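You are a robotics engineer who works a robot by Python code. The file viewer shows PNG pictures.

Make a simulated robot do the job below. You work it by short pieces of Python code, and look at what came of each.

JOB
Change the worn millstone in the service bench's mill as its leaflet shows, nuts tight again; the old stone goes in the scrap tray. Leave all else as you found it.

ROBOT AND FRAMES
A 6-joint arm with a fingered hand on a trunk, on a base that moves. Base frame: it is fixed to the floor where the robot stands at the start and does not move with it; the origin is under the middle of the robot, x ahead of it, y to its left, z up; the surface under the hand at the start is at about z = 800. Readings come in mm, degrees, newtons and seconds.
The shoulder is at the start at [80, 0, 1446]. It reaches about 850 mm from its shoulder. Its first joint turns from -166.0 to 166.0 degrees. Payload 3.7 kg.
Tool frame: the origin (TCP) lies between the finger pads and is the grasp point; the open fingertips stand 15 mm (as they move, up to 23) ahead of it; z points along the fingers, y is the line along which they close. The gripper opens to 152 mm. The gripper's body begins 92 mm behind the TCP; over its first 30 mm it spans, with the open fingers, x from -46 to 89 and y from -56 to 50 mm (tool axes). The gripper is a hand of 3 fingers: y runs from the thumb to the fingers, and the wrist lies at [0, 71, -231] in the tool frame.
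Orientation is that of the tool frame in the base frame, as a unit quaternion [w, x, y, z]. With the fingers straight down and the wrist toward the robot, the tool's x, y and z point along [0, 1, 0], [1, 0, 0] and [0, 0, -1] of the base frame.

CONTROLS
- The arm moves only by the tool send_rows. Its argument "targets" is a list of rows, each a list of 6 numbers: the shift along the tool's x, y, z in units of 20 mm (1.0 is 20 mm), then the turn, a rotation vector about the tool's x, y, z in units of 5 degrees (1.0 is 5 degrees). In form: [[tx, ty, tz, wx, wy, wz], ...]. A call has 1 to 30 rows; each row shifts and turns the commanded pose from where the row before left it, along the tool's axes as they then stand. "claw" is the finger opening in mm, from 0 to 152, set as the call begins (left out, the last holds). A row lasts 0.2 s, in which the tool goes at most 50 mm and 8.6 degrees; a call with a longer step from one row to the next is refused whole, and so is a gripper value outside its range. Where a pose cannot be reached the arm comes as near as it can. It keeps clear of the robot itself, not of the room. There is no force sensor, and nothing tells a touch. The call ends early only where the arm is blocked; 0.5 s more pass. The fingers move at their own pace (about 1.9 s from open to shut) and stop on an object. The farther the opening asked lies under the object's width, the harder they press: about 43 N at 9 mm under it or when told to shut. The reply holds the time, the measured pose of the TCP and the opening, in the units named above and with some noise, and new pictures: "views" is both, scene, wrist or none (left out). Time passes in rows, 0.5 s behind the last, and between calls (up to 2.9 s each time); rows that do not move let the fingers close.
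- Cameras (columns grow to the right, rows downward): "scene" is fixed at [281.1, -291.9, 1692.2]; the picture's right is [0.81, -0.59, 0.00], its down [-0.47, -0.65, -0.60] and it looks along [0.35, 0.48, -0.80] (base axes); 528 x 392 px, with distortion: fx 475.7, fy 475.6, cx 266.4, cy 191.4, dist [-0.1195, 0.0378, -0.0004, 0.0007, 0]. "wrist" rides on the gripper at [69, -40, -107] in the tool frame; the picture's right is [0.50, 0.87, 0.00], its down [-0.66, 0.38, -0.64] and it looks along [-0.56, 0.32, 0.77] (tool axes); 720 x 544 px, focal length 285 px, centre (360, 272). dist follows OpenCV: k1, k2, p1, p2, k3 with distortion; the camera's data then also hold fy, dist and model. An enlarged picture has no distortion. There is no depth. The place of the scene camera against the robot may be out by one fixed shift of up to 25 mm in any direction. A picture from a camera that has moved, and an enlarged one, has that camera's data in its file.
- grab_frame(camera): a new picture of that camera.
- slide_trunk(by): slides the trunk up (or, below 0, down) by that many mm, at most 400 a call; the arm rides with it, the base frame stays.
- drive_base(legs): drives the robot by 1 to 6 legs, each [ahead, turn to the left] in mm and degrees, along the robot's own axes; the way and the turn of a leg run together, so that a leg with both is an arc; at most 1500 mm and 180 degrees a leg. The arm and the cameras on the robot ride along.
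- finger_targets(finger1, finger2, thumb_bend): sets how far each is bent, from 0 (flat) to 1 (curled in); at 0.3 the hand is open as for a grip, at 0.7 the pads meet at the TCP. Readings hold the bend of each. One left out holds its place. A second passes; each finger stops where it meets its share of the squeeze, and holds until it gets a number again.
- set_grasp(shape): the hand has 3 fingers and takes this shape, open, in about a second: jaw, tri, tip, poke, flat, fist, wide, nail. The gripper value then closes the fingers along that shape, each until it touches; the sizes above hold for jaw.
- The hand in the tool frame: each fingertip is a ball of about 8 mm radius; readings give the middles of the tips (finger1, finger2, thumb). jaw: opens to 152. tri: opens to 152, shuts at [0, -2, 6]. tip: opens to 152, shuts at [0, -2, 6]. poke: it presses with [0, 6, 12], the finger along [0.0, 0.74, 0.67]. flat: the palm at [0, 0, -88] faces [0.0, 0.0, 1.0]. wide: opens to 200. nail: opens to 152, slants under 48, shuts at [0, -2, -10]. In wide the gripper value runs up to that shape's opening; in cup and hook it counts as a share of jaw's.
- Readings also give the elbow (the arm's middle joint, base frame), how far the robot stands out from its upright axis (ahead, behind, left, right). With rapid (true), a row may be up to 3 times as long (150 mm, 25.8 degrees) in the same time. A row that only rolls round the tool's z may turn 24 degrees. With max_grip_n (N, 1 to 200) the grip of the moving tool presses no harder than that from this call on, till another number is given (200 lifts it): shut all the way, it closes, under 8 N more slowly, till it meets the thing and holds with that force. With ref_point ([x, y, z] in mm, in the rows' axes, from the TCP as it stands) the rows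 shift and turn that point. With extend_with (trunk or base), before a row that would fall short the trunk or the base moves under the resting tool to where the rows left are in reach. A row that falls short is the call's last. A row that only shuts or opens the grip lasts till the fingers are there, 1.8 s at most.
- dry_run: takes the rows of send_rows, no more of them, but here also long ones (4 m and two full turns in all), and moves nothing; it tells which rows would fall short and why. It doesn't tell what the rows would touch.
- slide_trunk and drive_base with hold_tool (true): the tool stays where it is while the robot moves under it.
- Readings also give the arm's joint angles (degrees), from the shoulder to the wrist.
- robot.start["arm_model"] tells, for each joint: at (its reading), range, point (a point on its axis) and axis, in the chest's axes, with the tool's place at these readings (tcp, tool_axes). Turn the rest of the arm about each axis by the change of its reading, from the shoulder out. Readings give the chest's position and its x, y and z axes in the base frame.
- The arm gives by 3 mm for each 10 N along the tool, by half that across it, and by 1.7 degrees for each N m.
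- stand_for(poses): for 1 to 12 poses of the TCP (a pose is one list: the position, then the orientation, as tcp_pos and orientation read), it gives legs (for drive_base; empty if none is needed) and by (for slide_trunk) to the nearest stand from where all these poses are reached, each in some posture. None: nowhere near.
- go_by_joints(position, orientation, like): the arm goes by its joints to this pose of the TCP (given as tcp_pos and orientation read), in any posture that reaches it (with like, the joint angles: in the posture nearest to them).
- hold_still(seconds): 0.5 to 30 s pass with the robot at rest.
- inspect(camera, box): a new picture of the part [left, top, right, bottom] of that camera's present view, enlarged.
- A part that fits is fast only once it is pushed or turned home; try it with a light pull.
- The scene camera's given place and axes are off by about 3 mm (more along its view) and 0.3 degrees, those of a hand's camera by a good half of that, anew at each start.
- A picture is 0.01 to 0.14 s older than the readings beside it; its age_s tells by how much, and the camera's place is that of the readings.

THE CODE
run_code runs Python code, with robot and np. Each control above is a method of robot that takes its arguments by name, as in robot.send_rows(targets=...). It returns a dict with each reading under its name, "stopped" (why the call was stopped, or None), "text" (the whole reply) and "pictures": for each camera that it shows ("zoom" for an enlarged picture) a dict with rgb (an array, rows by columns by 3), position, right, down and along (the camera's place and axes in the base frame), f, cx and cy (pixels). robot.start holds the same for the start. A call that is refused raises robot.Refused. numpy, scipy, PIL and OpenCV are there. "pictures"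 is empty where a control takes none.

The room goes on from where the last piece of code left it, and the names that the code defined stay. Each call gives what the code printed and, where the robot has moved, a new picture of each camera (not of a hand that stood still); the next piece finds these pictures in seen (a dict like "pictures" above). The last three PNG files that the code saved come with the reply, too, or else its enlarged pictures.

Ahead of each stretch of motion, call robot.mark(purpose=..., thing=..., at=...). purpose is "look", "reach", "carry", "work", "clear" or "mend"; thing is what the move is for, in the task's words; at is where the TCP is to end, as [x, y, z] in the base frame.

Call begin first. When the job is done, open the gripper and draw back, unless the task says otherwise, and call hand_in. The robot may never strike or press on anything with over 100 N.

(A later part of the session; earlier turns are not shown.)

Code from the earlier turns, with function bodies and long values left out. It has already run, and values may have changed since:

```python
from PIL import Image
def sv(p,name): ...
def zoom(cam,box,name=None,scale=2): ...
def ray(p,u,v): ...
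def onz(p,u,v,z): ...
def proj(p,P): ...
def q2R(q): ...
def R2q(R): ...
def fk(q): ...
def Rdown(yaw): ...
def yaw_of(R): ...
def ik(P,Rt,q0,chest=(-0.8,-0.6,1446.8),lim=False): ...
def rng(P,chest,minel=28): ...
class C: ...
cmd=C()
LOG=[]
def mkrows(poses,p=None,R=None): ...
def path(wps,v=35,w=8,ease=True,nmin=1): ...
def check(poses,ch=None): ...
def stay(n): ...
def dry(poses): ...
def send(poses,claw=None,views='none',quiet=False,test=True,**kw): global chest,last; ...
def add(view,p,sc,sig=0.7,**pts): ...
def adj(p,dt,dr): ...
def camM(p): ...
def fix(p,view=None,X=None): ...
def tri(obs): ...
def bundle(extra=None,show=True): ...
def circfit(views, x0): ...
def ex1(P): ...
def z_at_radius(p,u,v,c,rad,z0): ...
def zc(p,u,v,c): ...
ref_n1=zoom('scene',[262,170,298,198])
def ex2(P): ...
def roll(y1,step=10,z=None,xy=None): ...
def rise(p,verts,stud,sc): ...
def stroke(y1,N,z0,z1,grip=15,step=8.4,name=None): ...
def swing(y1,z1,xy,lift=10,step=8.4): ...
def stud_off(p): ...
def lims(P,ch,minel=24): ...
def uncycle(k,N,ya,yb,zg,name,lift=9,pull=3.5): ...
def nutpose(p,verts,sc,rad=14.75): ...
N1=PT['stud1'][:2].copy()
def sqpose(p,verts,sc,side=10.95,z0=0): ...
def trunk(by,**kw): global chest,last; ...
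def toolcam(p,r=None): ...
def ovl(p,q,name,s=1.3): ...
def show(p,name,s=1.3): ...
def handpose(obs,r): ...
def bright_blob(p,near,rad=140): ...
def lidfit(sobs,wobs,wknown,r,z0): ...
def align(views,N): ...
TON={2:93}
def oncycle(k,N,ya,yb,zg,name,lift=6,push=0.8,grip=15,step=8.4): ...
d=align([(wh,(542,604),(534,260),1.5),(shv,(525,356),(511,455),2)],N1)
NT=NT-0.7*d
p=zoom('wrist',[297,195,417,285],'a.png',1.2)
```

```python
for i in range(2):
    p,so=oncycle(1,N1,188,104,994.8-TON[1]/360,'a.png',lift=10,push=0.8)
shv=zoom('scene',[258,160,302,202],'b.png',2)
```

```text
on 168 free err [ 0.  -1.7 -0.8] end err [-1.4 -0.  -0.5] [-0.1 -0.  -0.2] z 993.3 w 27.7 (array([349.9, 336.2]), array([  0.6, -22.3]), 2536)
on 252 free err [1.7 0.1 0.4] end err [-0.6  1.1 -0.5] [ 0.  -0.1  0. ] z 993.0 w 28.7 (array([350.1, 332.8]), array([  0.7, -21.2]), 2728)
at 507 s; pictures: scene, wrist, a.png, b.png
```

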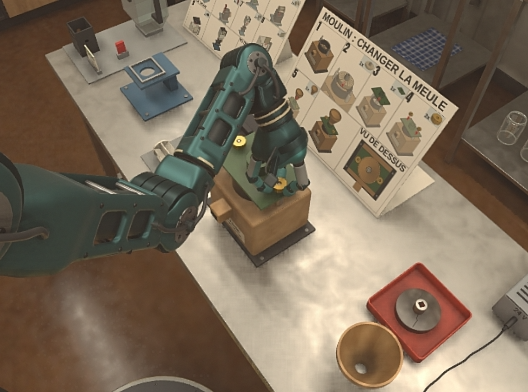

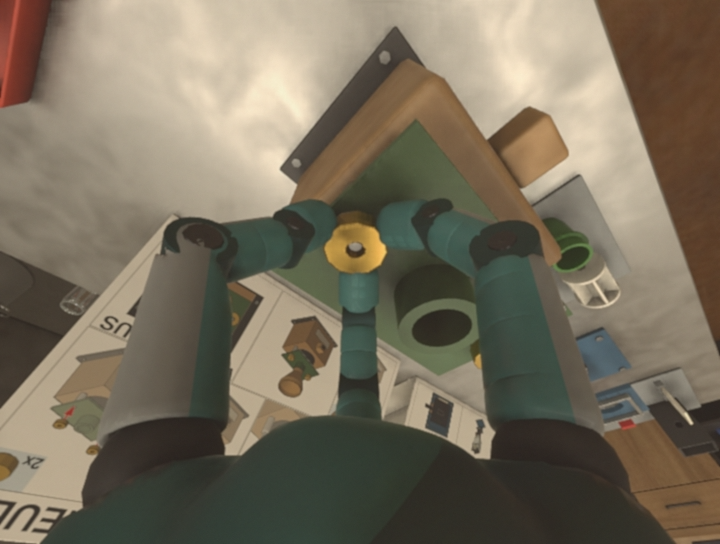

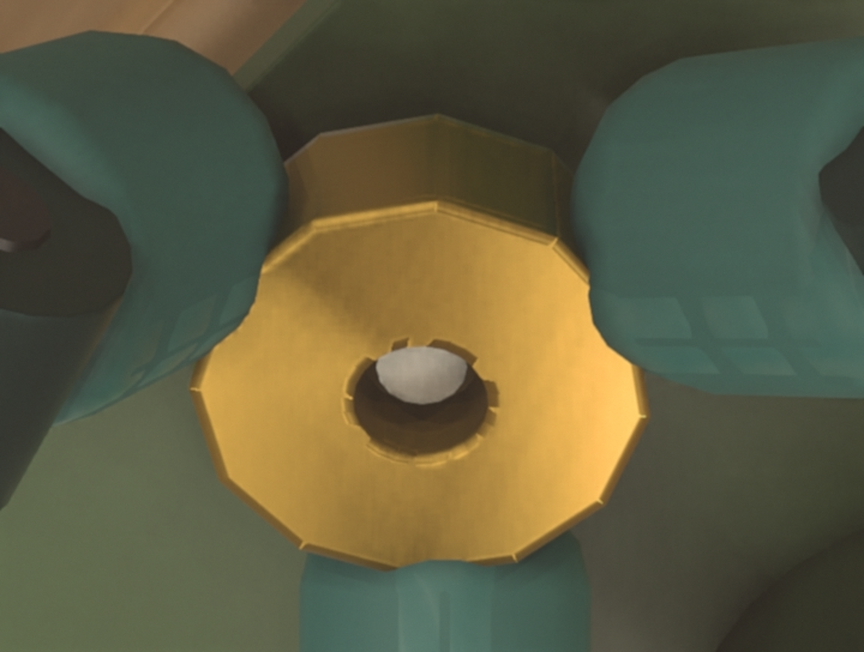

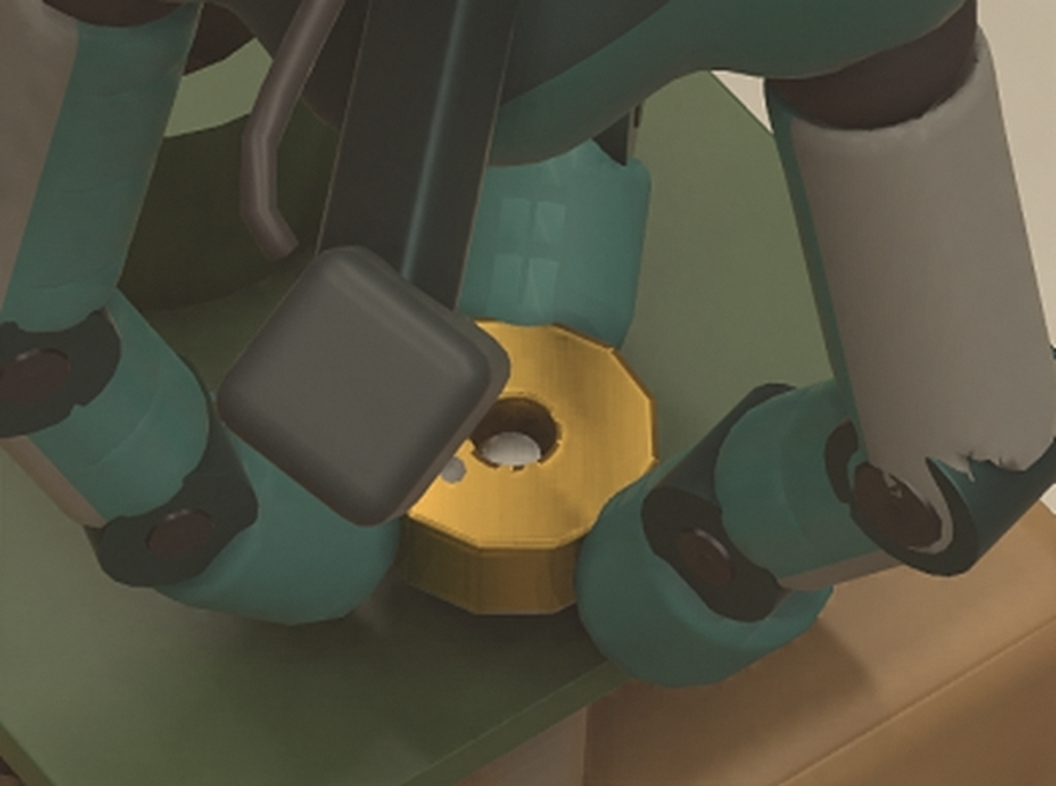

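```python
for i in range(6):
    p,so=oncycle(1,N1,188,104,994.8-TON[1]/360,'a.png',lift=10,push=0.3)
shv=zoom('scene',[258,160,302,202],'b.png',2)
```

```text
on 336 free err [ 0.3 -1.4  0.6] end err [-2.3 -0.1  0.6] [-0.4  0.1 -0.1] z 994.4 w 27.2 (array([348. , 326.5]), array([  0.9, -19.9]), 2945)
on 420 free err [ 0.7 -0.8  0.8] end err [-0.7 -1.   1.1] [-0.1  0.1 -0.3] z 994.7 w 27.6 (array([380.1, 324.5]), array([ -0.3, -18.1]), 3040)
on 504 free err [0.3 0.9 0.5] end err [-2.2  0.2 -0.1] [-0.1  0.1 -0.4] z 993.2 w 26.0 (array([358.4, 342.6]), array([ -0.3, -17.8]), 3093)
on 588 free err [ 0.9 -1.2  2.4] end err [-0.9 -1.9  1.9] [-0.1 -0.  -0.3] z 995.0 w 24.7 (array([367.9, 331.9]), array([ -0.3, -16.9]), 3206)
on 672 free err [-0.3 -1.2  0.4] end err [-0.5 -0.4 -0.7] [-0.5 -0.1 -0.1] z 992.2 w 27.0 (array([360.4, 316.9]), array([  0.2, -15.7]), 3518)
on 756 free err [ 0.7 -0.8  1.3] end err [-0.3  0.6 -0.2] [-0.1  0.2  0.1] z 992.4 w 27.5 (array([349.2, 311.6]), array([  1. , -13.5]), 3604)
at 549 s; pictures: scene, wrist, a.png, b.png
```

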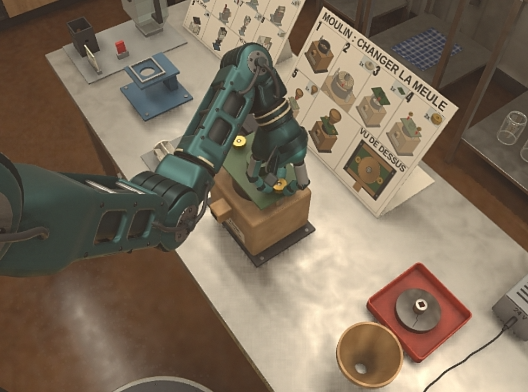

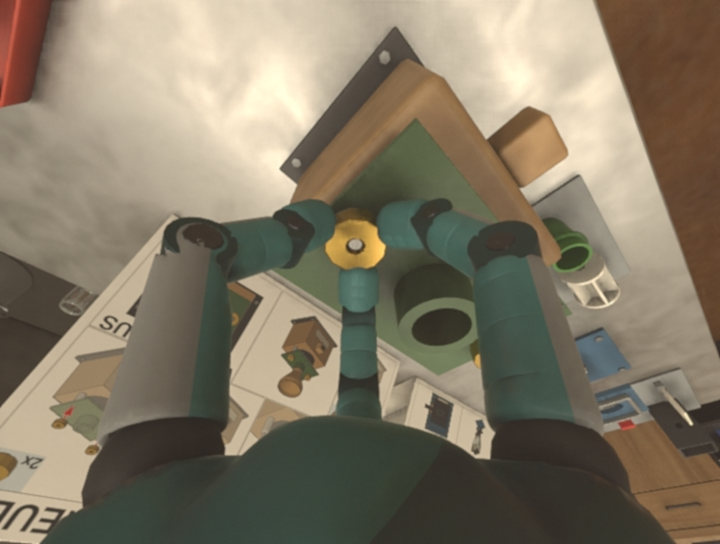

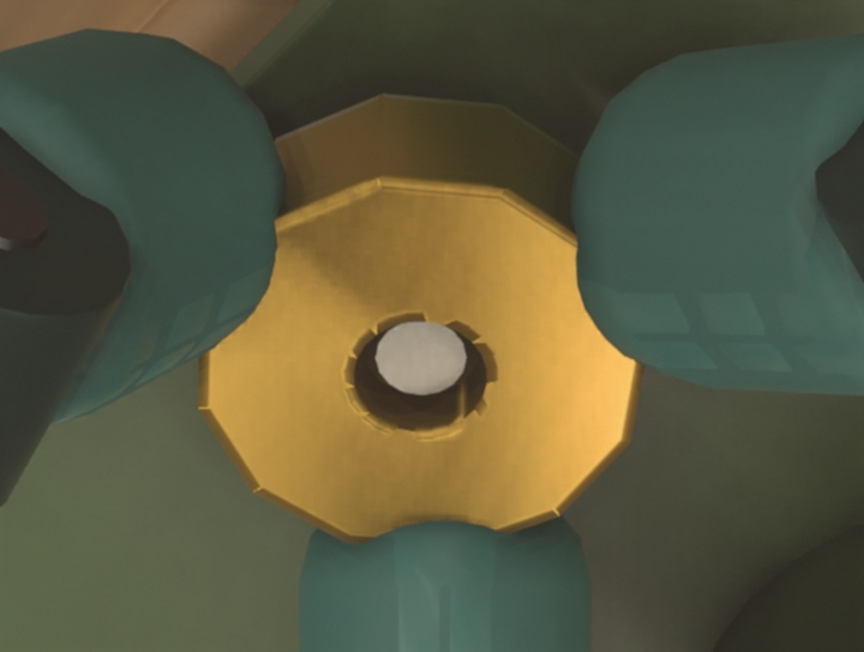

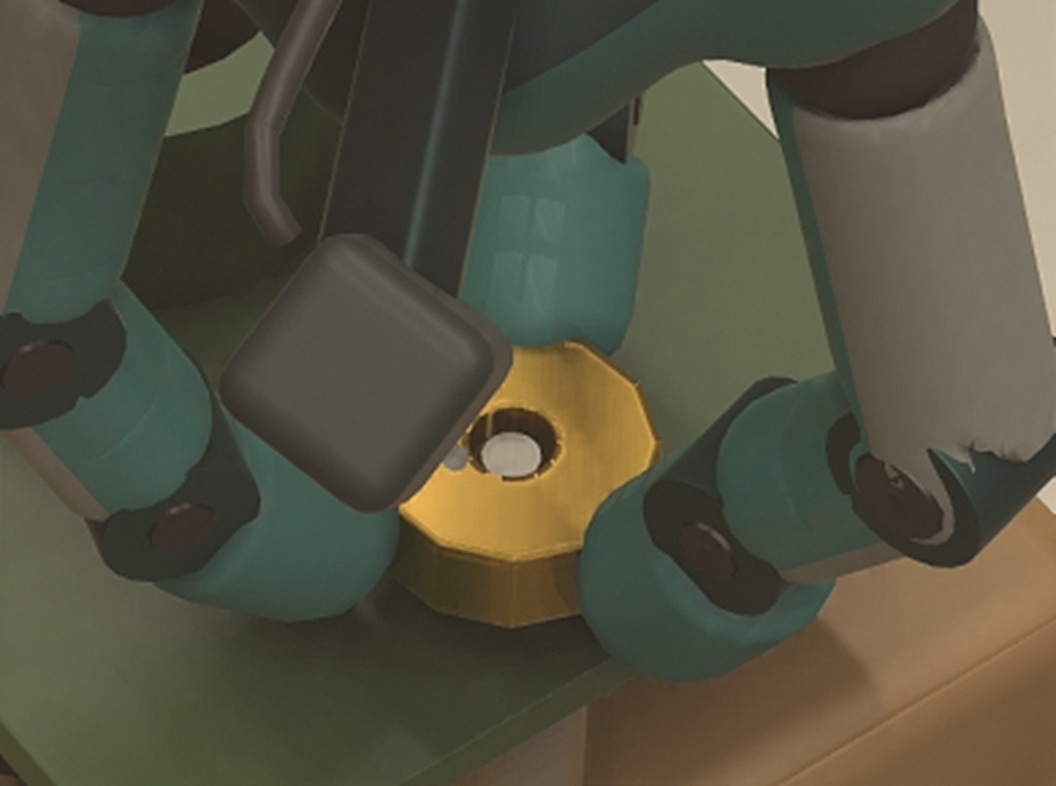

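```python
for i in range(6):
    p,so=oncycle(1,N1,188,104,994.6-TON[1]/360,'a.png',lift=10,push=0.3)
shv=zoom('scene',[258,160,302,202],'b.png',2)
```

```text
on 840 free err [ 0.8 -1.5  0.6] end err [-1.1  0.5 -0.5] [-0.2  0.1 -0.6] z 991.7 w 28.1 (array([346.5, 320.4]), array([ -0. , -11.7]), 3666)
on 924 free err [ 0.8 -0.6  0.8] end err [ 1.  -1.   0.7] [-0.4  0.2 -0.2] z 992.7 w 27.1 (array([377.1, 318.6]), array([ -0.5, -10.2]), 3691)
on 1008 free err [ 0.  -2.5  1. ] end err [-1.3 -1.5  0.9] [-0.5  0.1 -0.2] z 992.6 w 24.0 (array([365.8, 336.1]), array([ 0.2, -9. ]), 3594)
on 1092 free err [-0.2 -0.4  1.8] end err [-0.7 -0.6  1.7] [-0.3  0.2 -0.3] z 993.2 w 25.9 (array([362.8, 320.1]), array([ 0.4, -6.5]), 3663)
on 1176 free err [-0.3 -0.2  1.8] end err [-0.4  0.7  0.5] [-0.3 -0.2 -0.1] z 991.8 w 28.2 (array([357.1, 307.8]), array([ 0. , -3.9]), 3765)
on 1260 free err [1.3 0.7 1.1] end err [-0.6  0.3  1.2] [-0.1  0.1 -0.1] z 992.2 w 26.4 (array([345., 312.]), array([-0.7, -1.5]), 3786)
at 591 s; pictures: scene, wrist, a.png, b.png
```

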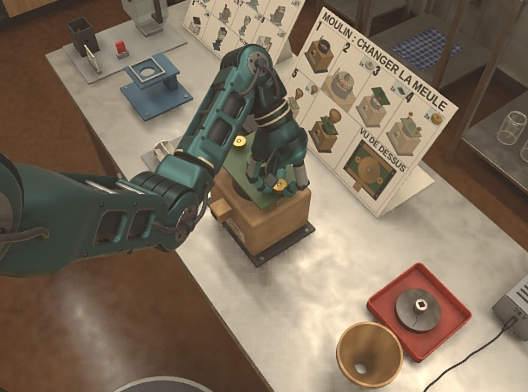

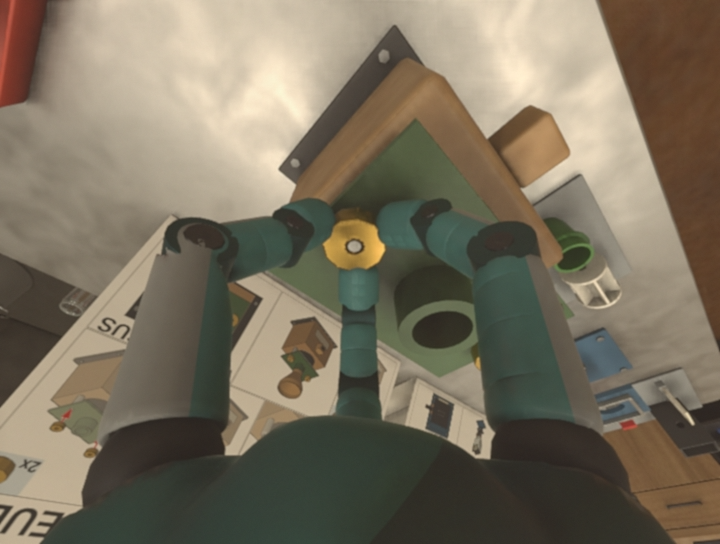

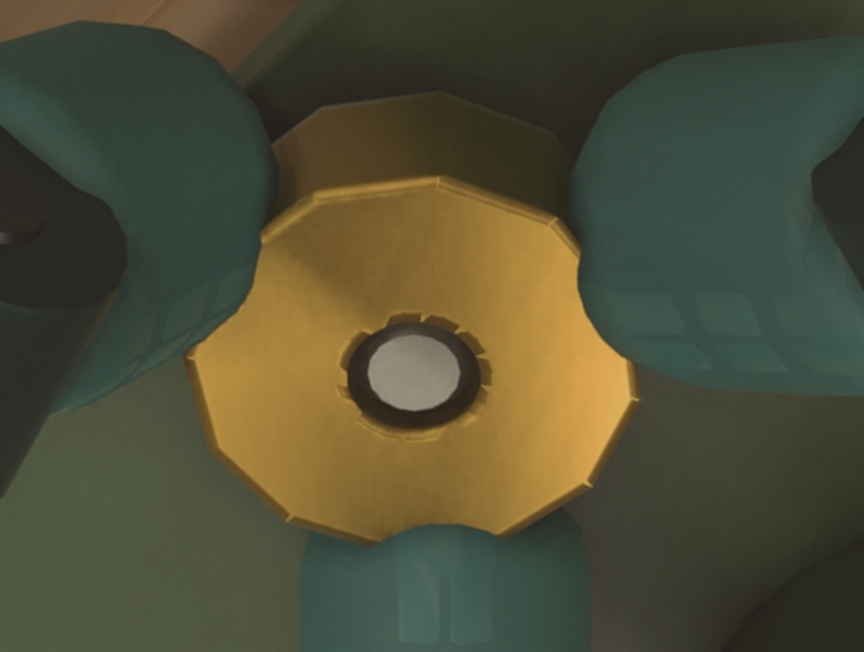

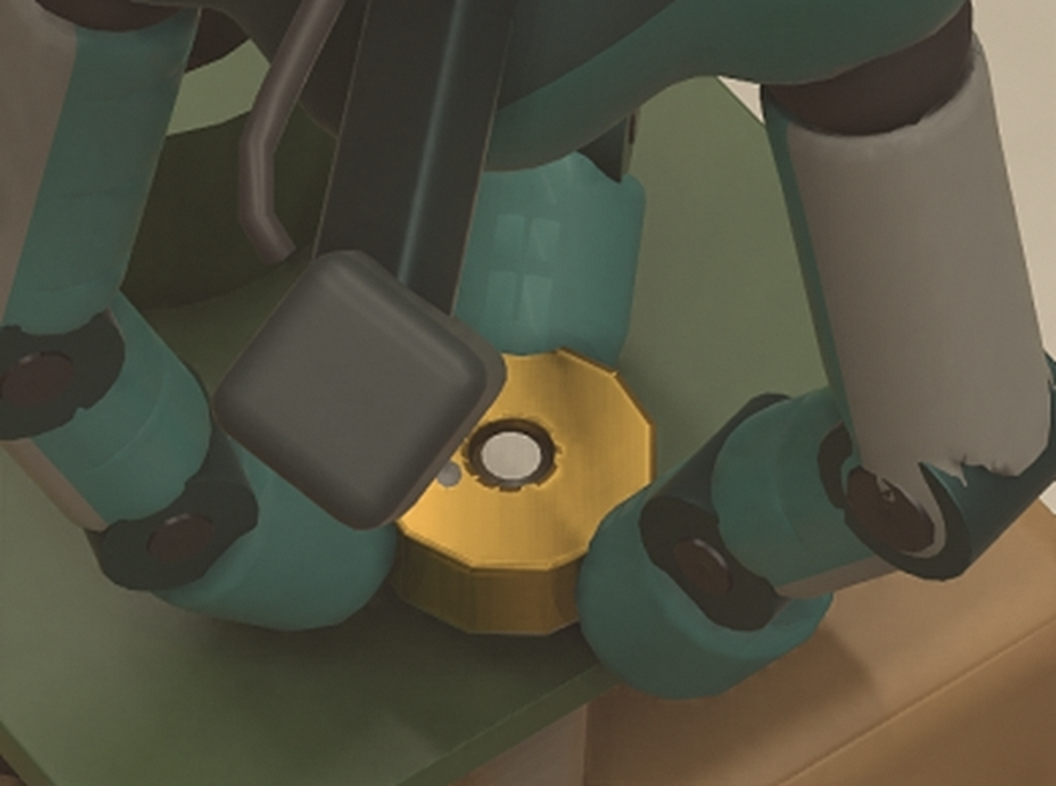

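```python
for i in range(2):
    p,so=oncycle(1,N1,188,104,990.8,'a.png',lift=10,push=0.3)
cur=zoom('scene',[262,170,298,198],'b.png',2); show(ref_n1,'c.png',2)
```

```text
on 1344 free err [-0.4  1.3 -1. ] end err [-1.6  2.4 -0.2] [-0.5  0.4 -0.2] z 990.3 w 27.9 (array([338., 315.]), array([-0.1, -0.5]), 3836)
on 1428 free err [-0.4 -1.  -0.3] end err [-0.9  1.8  0.9] [-0.2 -0.3 -0.3] z 991.4 w 25.5 (array([339.1, 306.6]), array([0. , 1.8]), 3779)
at 605 s; pictures: scene, wrist, a.png, b.png, c.png
```

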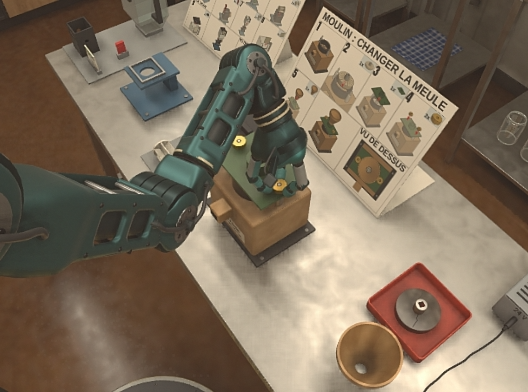

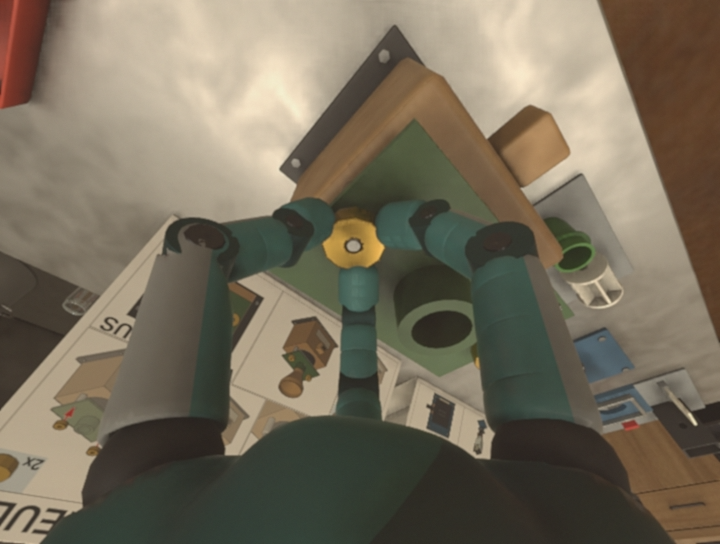

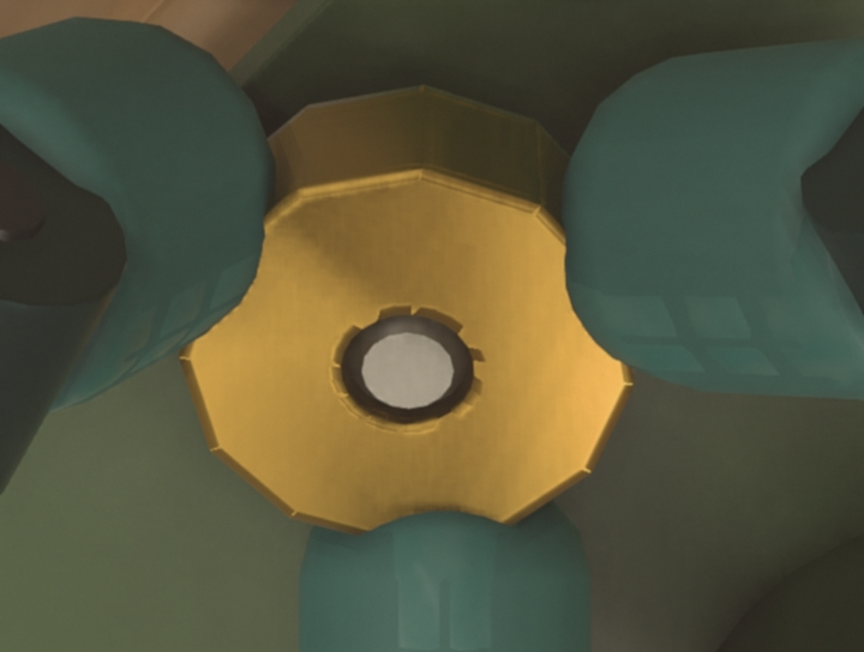

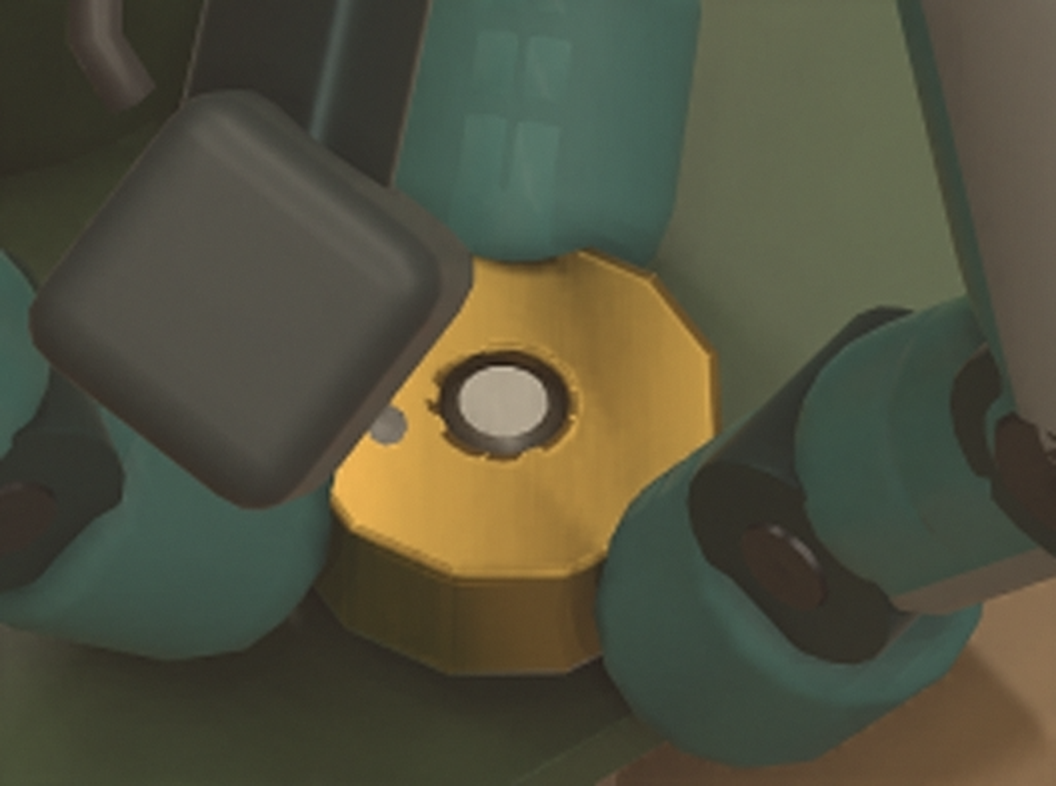

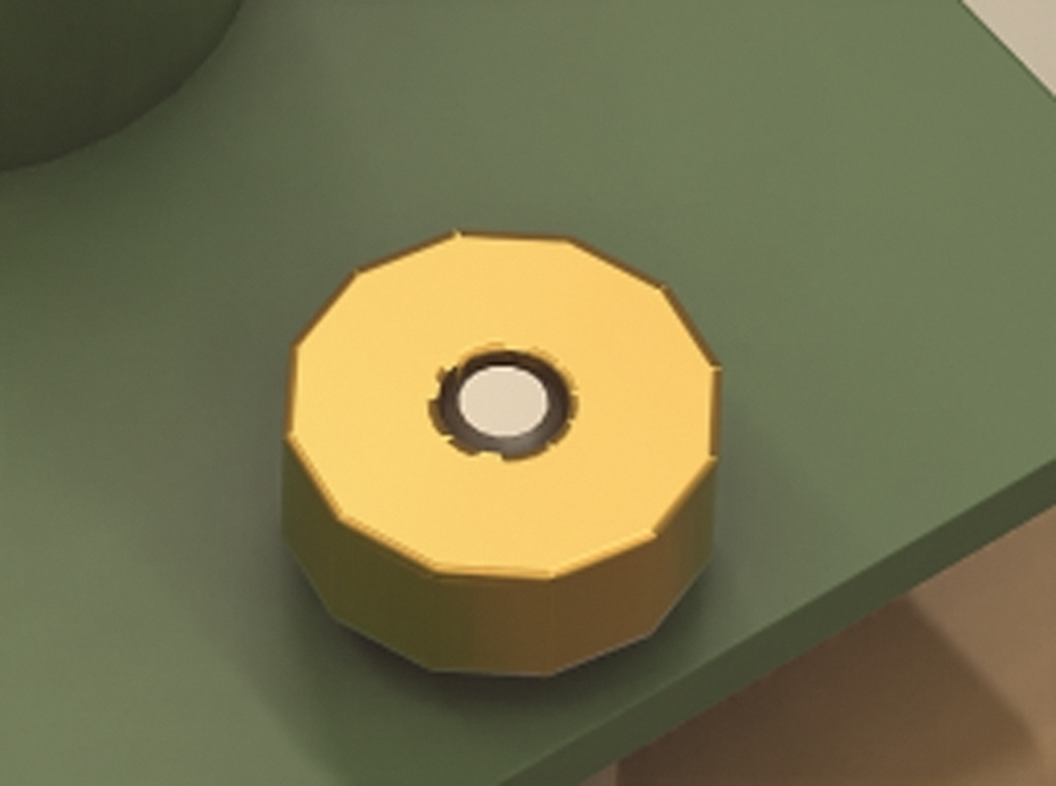

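```python
cmd.p[:2]+=np.array([-0.3,0.5])
r=send(stay(1)+swing(172,991,N1,lift=10),claw=38,quiet=True); print(LOG[-1][3].round(1))
r=send(stay(1)+roll(135,step=7,z=990.7,xy=N1),claw=15,max_grip_n=15); TON[1]+=37
pa=zoom('wrist',[297,195,417,285],'a.png',1.2); print(stud_off(pa))
cur=zoom('scene',[262,170,298,198],'b.png',2)
```

```text
[-0.1 -1.5  2. ]
t 611.0 tcp [621.3, 143.5, 992.0] yaw 134.7 err [-0.5 -1.9  1.3] [-0.1  0.1 -0.3] w 23.5 q [-27.4, 23.9, 0.0, 90.0, -38.4, -97.8, -118.4] chest z 1445.6 stopped None
(array([371.7, 324.9]), array([-0.4,  0.6]), 3905)
at 611 s; pictures: scene, wrist, a.png, b.png
```

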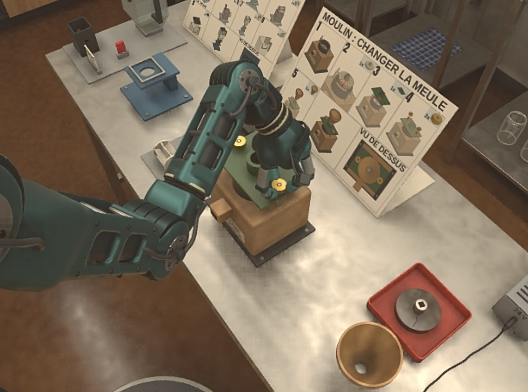

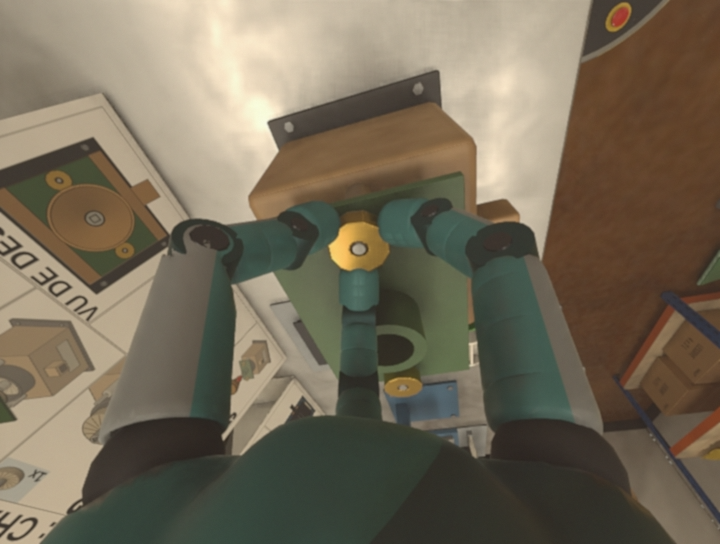

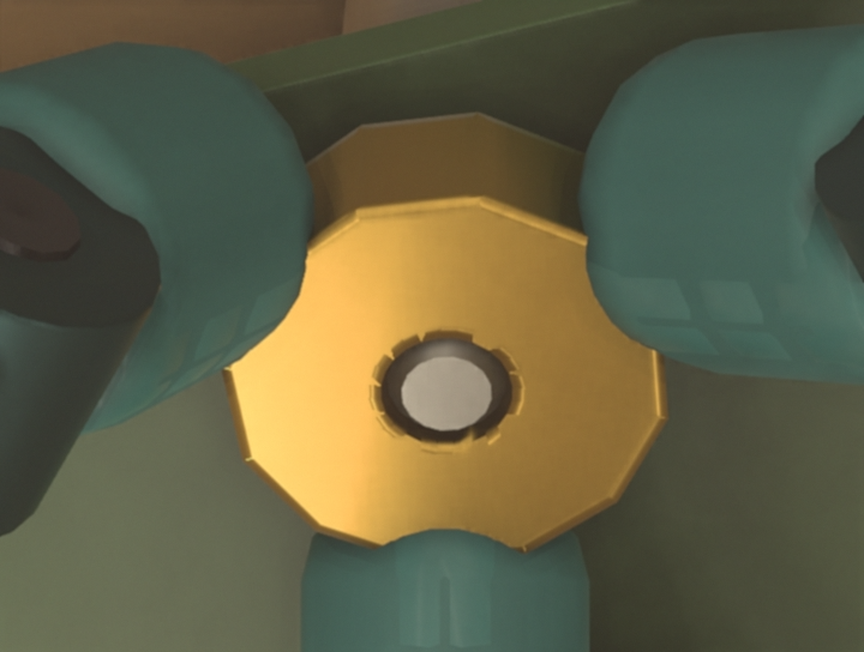

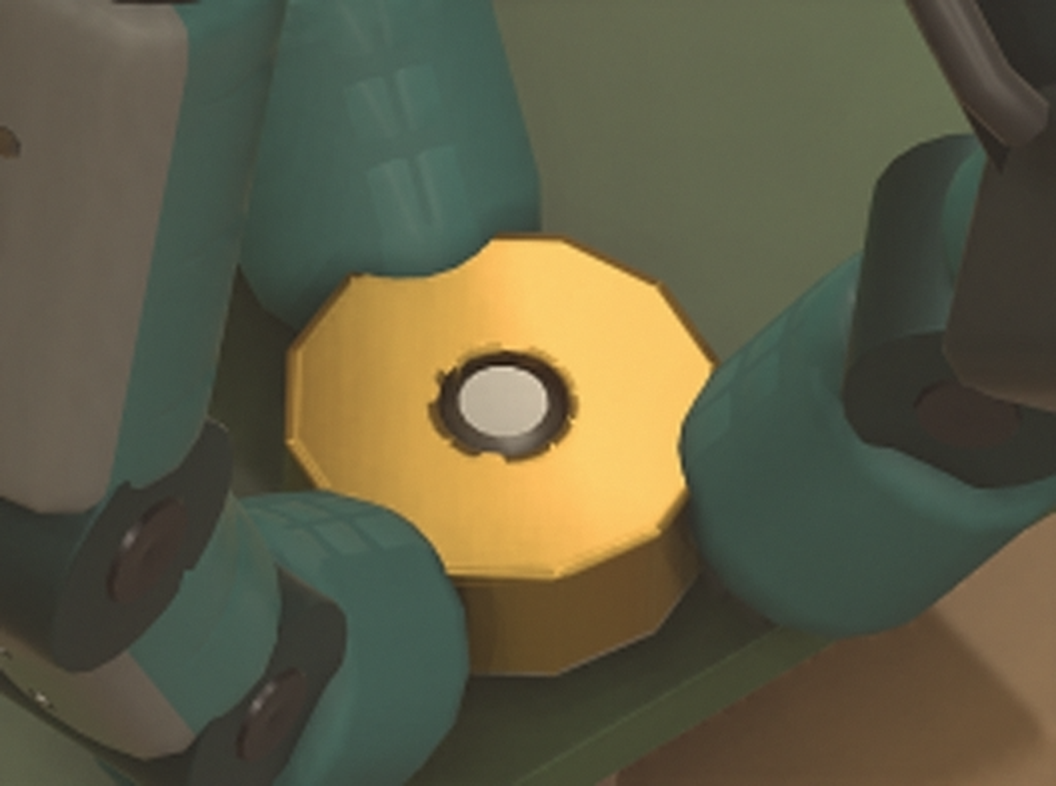

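```python
r=send(stay(2)+roll(117,step=4,z=990.7,xy=N1),claw=10,max_grip_n=40); TON[1]+=18
pb=zoom('wrist',[297,195,417,285],'a.png',1.2); print(stud_off(pb))
cur=zoom('scene',[262,170,298,198],'b.png',2)
```

```text
t 613.1 tcp [621.3, 143.2, 991.0] yaw 117.0 err [-0.5 -2.2  0.3] [-0.1  0.1 -0. ] w 24.0 q [-27.8, 27.5, 0.0, 83.7, -42.2, -106.6, -103.6] chest z 1446.5 stopped None
(array([372.9, 335. ]), array([0., 2.]), 3798)
at 613 s; pictures: scene, wrist, a.png, b.png
```

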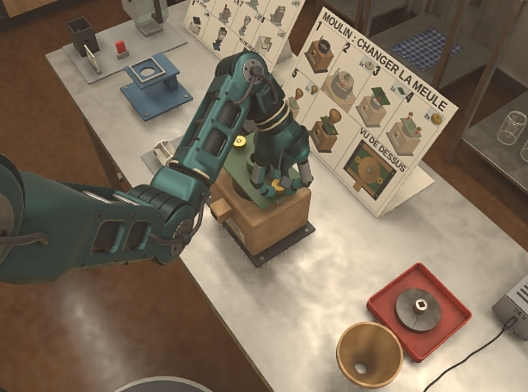

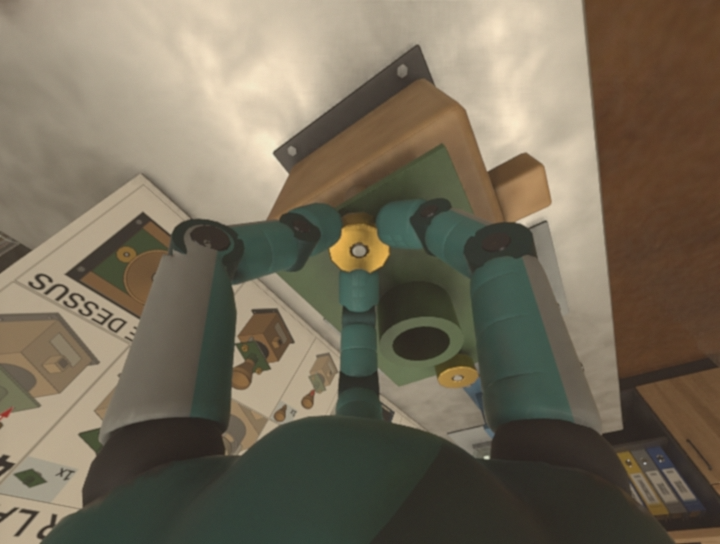

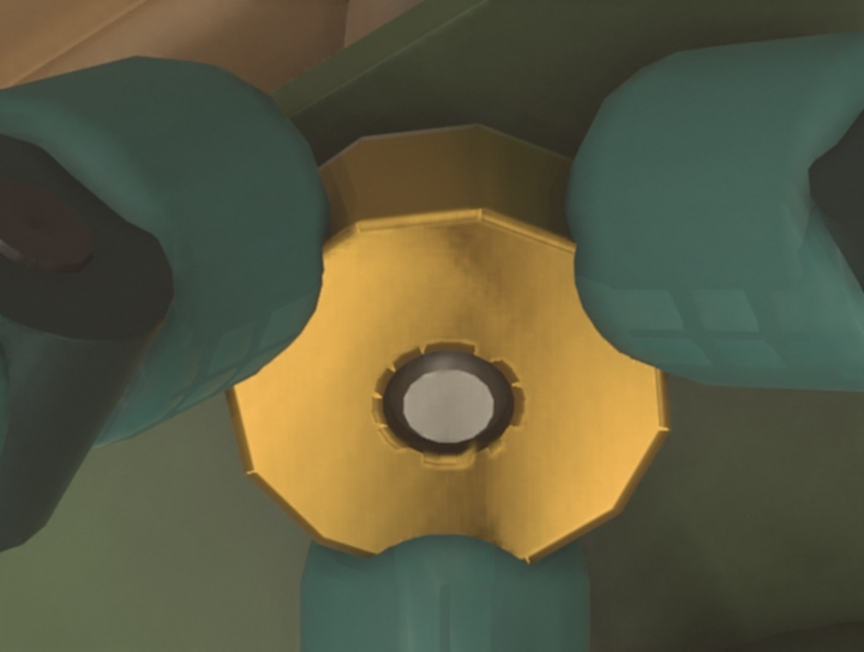

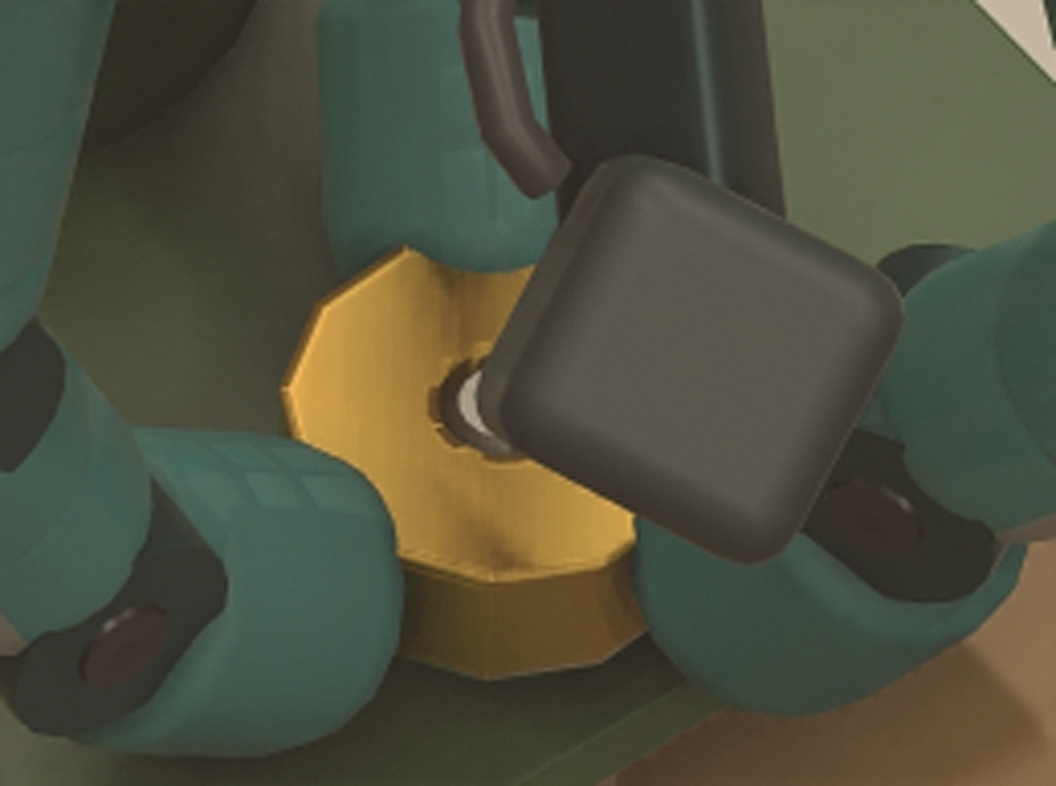

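```python
r=send(roll(103,step=3.5,z=990.7,xy=N1)); TON[1]+=14
pc=zoom('wrist',[297,195,417,285],'a.png',1.2); print(stud_off(pc))
cur=zoom('scene',[262,170,298,198],'b.png',2)
```

```text
t 614.6 tcp [621.1, 143.4, 991.0] yaw 103.0 err [-0.7 -2.   0.3] [-0.2  0.3 -0. ] w 23.9 q [-27.4, 30.6, 0.0, 78.2, -42.8, -113.7, -91.9] chest z 1446.5 stopped None
(array([373.6, 334.3]), array([0.1, 2.6]), 3757)
at 615 s; pictures: scene, wrist, a.png, b.png
```

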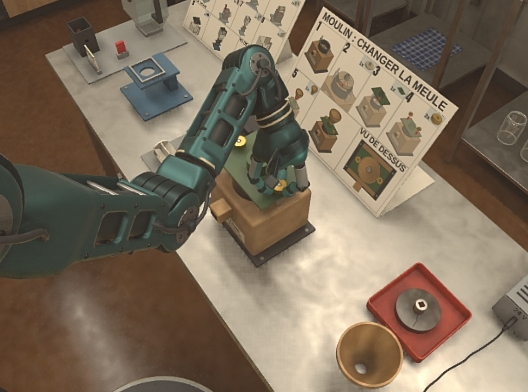

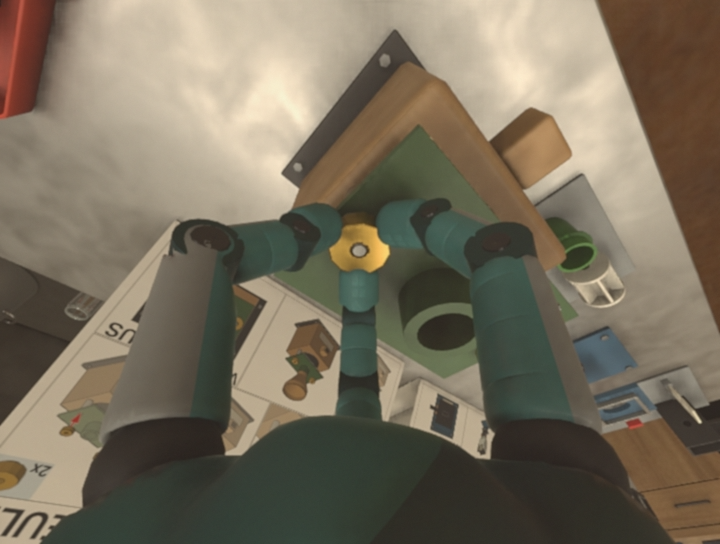

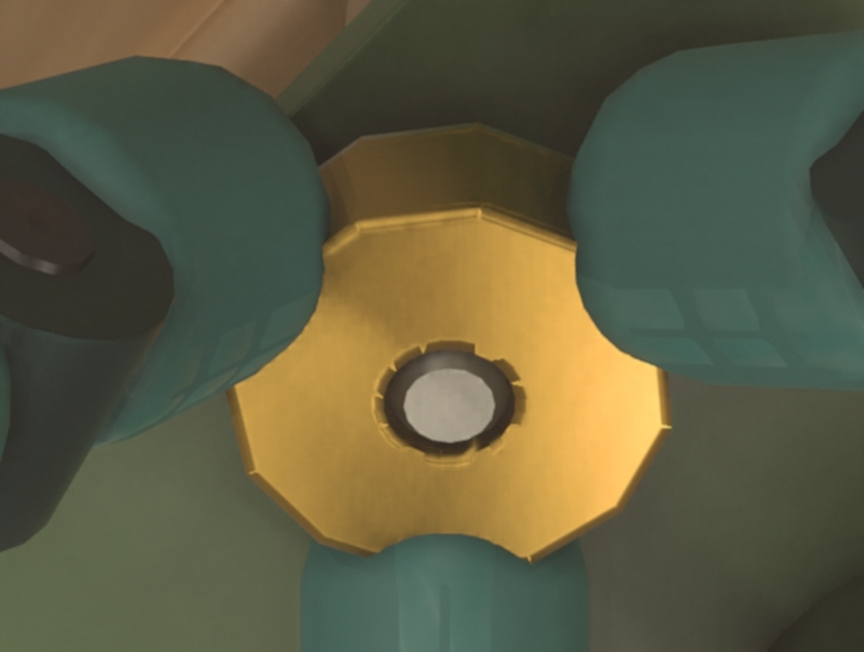

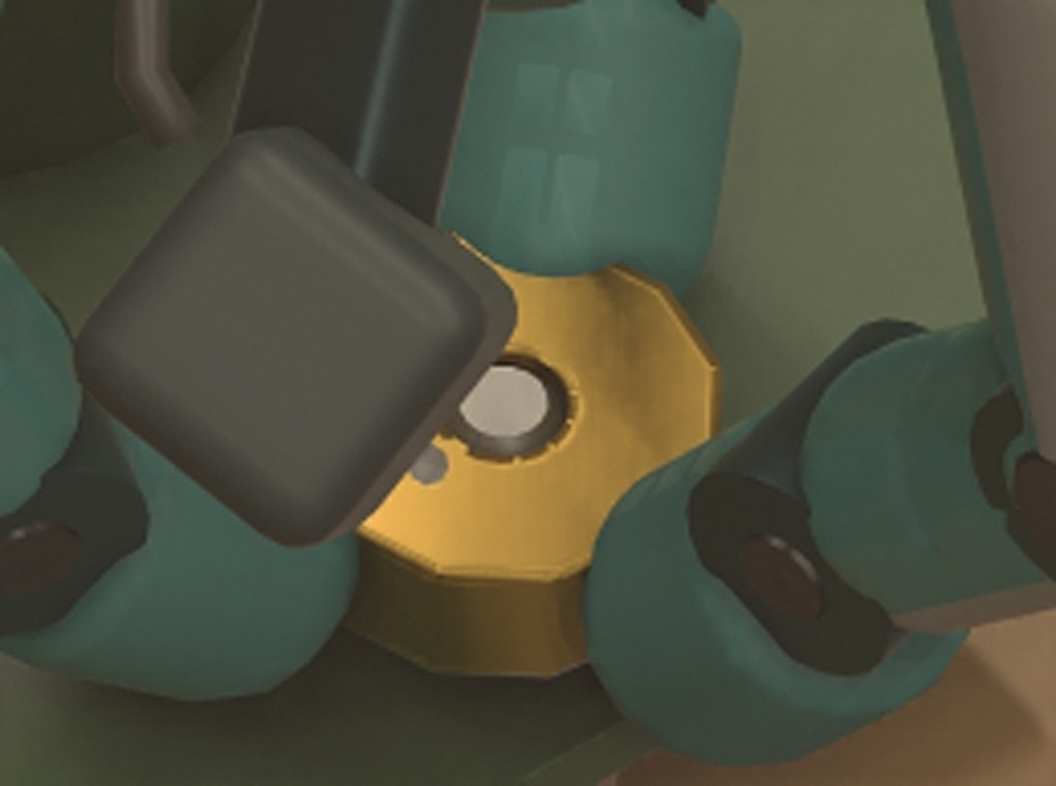

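```python
def edges(p,cols,rows):
    im=p['rgb'].astype(float); g=im[...,0]
    prof=g[rows[0]:rows[1],cols[0]:cols[1]].mean(1); dg=np.abs(np.gradient(prof)); k=dg.argmax()
    w=dg[max(k-2,0):k+3]; return rows[0]+(np.arange(max(k-2,0),k+3)[:len(w)]*w).sum()/w.sum()
cs=[zoom('scene',[262,170,298,198]) for i in range(3)]
for nm,c,rw in [('top front',(235,265),(280,298)),('bottom front',(235,265),(330,345)),('stud far',(246,256),(177,188))]:
    print(nm,round(edges(ref_n1,c,rw),2),[round(edges(q,c,rw),2) for q in cs])
a=np.concatenate([ref_n1['rgb'][160:350,130:370],cs[0]['rgb'][160:350,130:370]],1)
Image.fromarray(a).resize((1440,570),Image.LANCZOS).save('a.png')
```

```text
top front 287.31 [np.float64(288.26), np.float64(288.27), np.float64(288.27)]
bottom front 337.15 [np.float64(337.58), np.float64(337.58), np.float64(337.6)]
stud far 182.93 [np.float64(182.97), np.float64(182.97), np.float64(182.97)]
at 615 s; pictures: a.png
```

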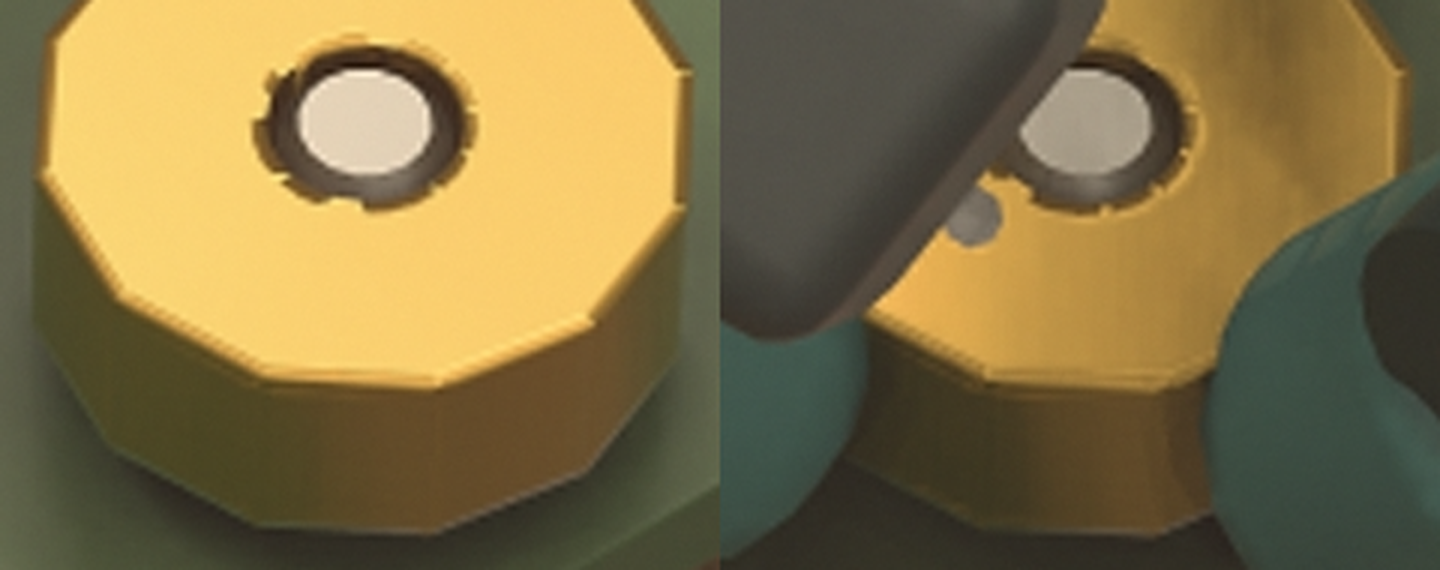

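```python
cmd.p[:2]+=np.array([-0.3,-1.0])
r=send(stay(1)+swing(130,991,N1,lift=3),claw=38,quiet=True); print(LOG[-1][3].round(1))
r=send(stay(1),claw=10,max_grip_n=40,quiet=True)
pa=zoom('wrist',[297,195,417,285],'a.png',1.2); print(stud_off(pa))
r=send(roll(118,step=3.5,z=990.8,xy=N1)); TON[1]+=12
pb=zoom('wrist',[297,195,417,285],'b.png',1.2); print(stud_off(pb))
cur=zoom('scene',[262,170,298,198],'c.png',2)
```

```text
[3.2 0.4 3.5]
(array([372. , 304.1]), array([-0.8,  0.7]), 4148)
t 620.1 tcp [623.7, 147.2, 990.7] yaw 118.1 err [ 1.9  1.8 -0.1] [-0.2  0.5  0.1] w 27.5 q [-27.9, 27.9, 0.0, 83.1, -42.1, -106.2, -104.4] chest z 1445.6 stopped None
(array([377.6, 302.2]), array([-0.4,  1.5]), 4071)
at 620 s; pictures: scene, wrist, a.png, b.png, c.png
```

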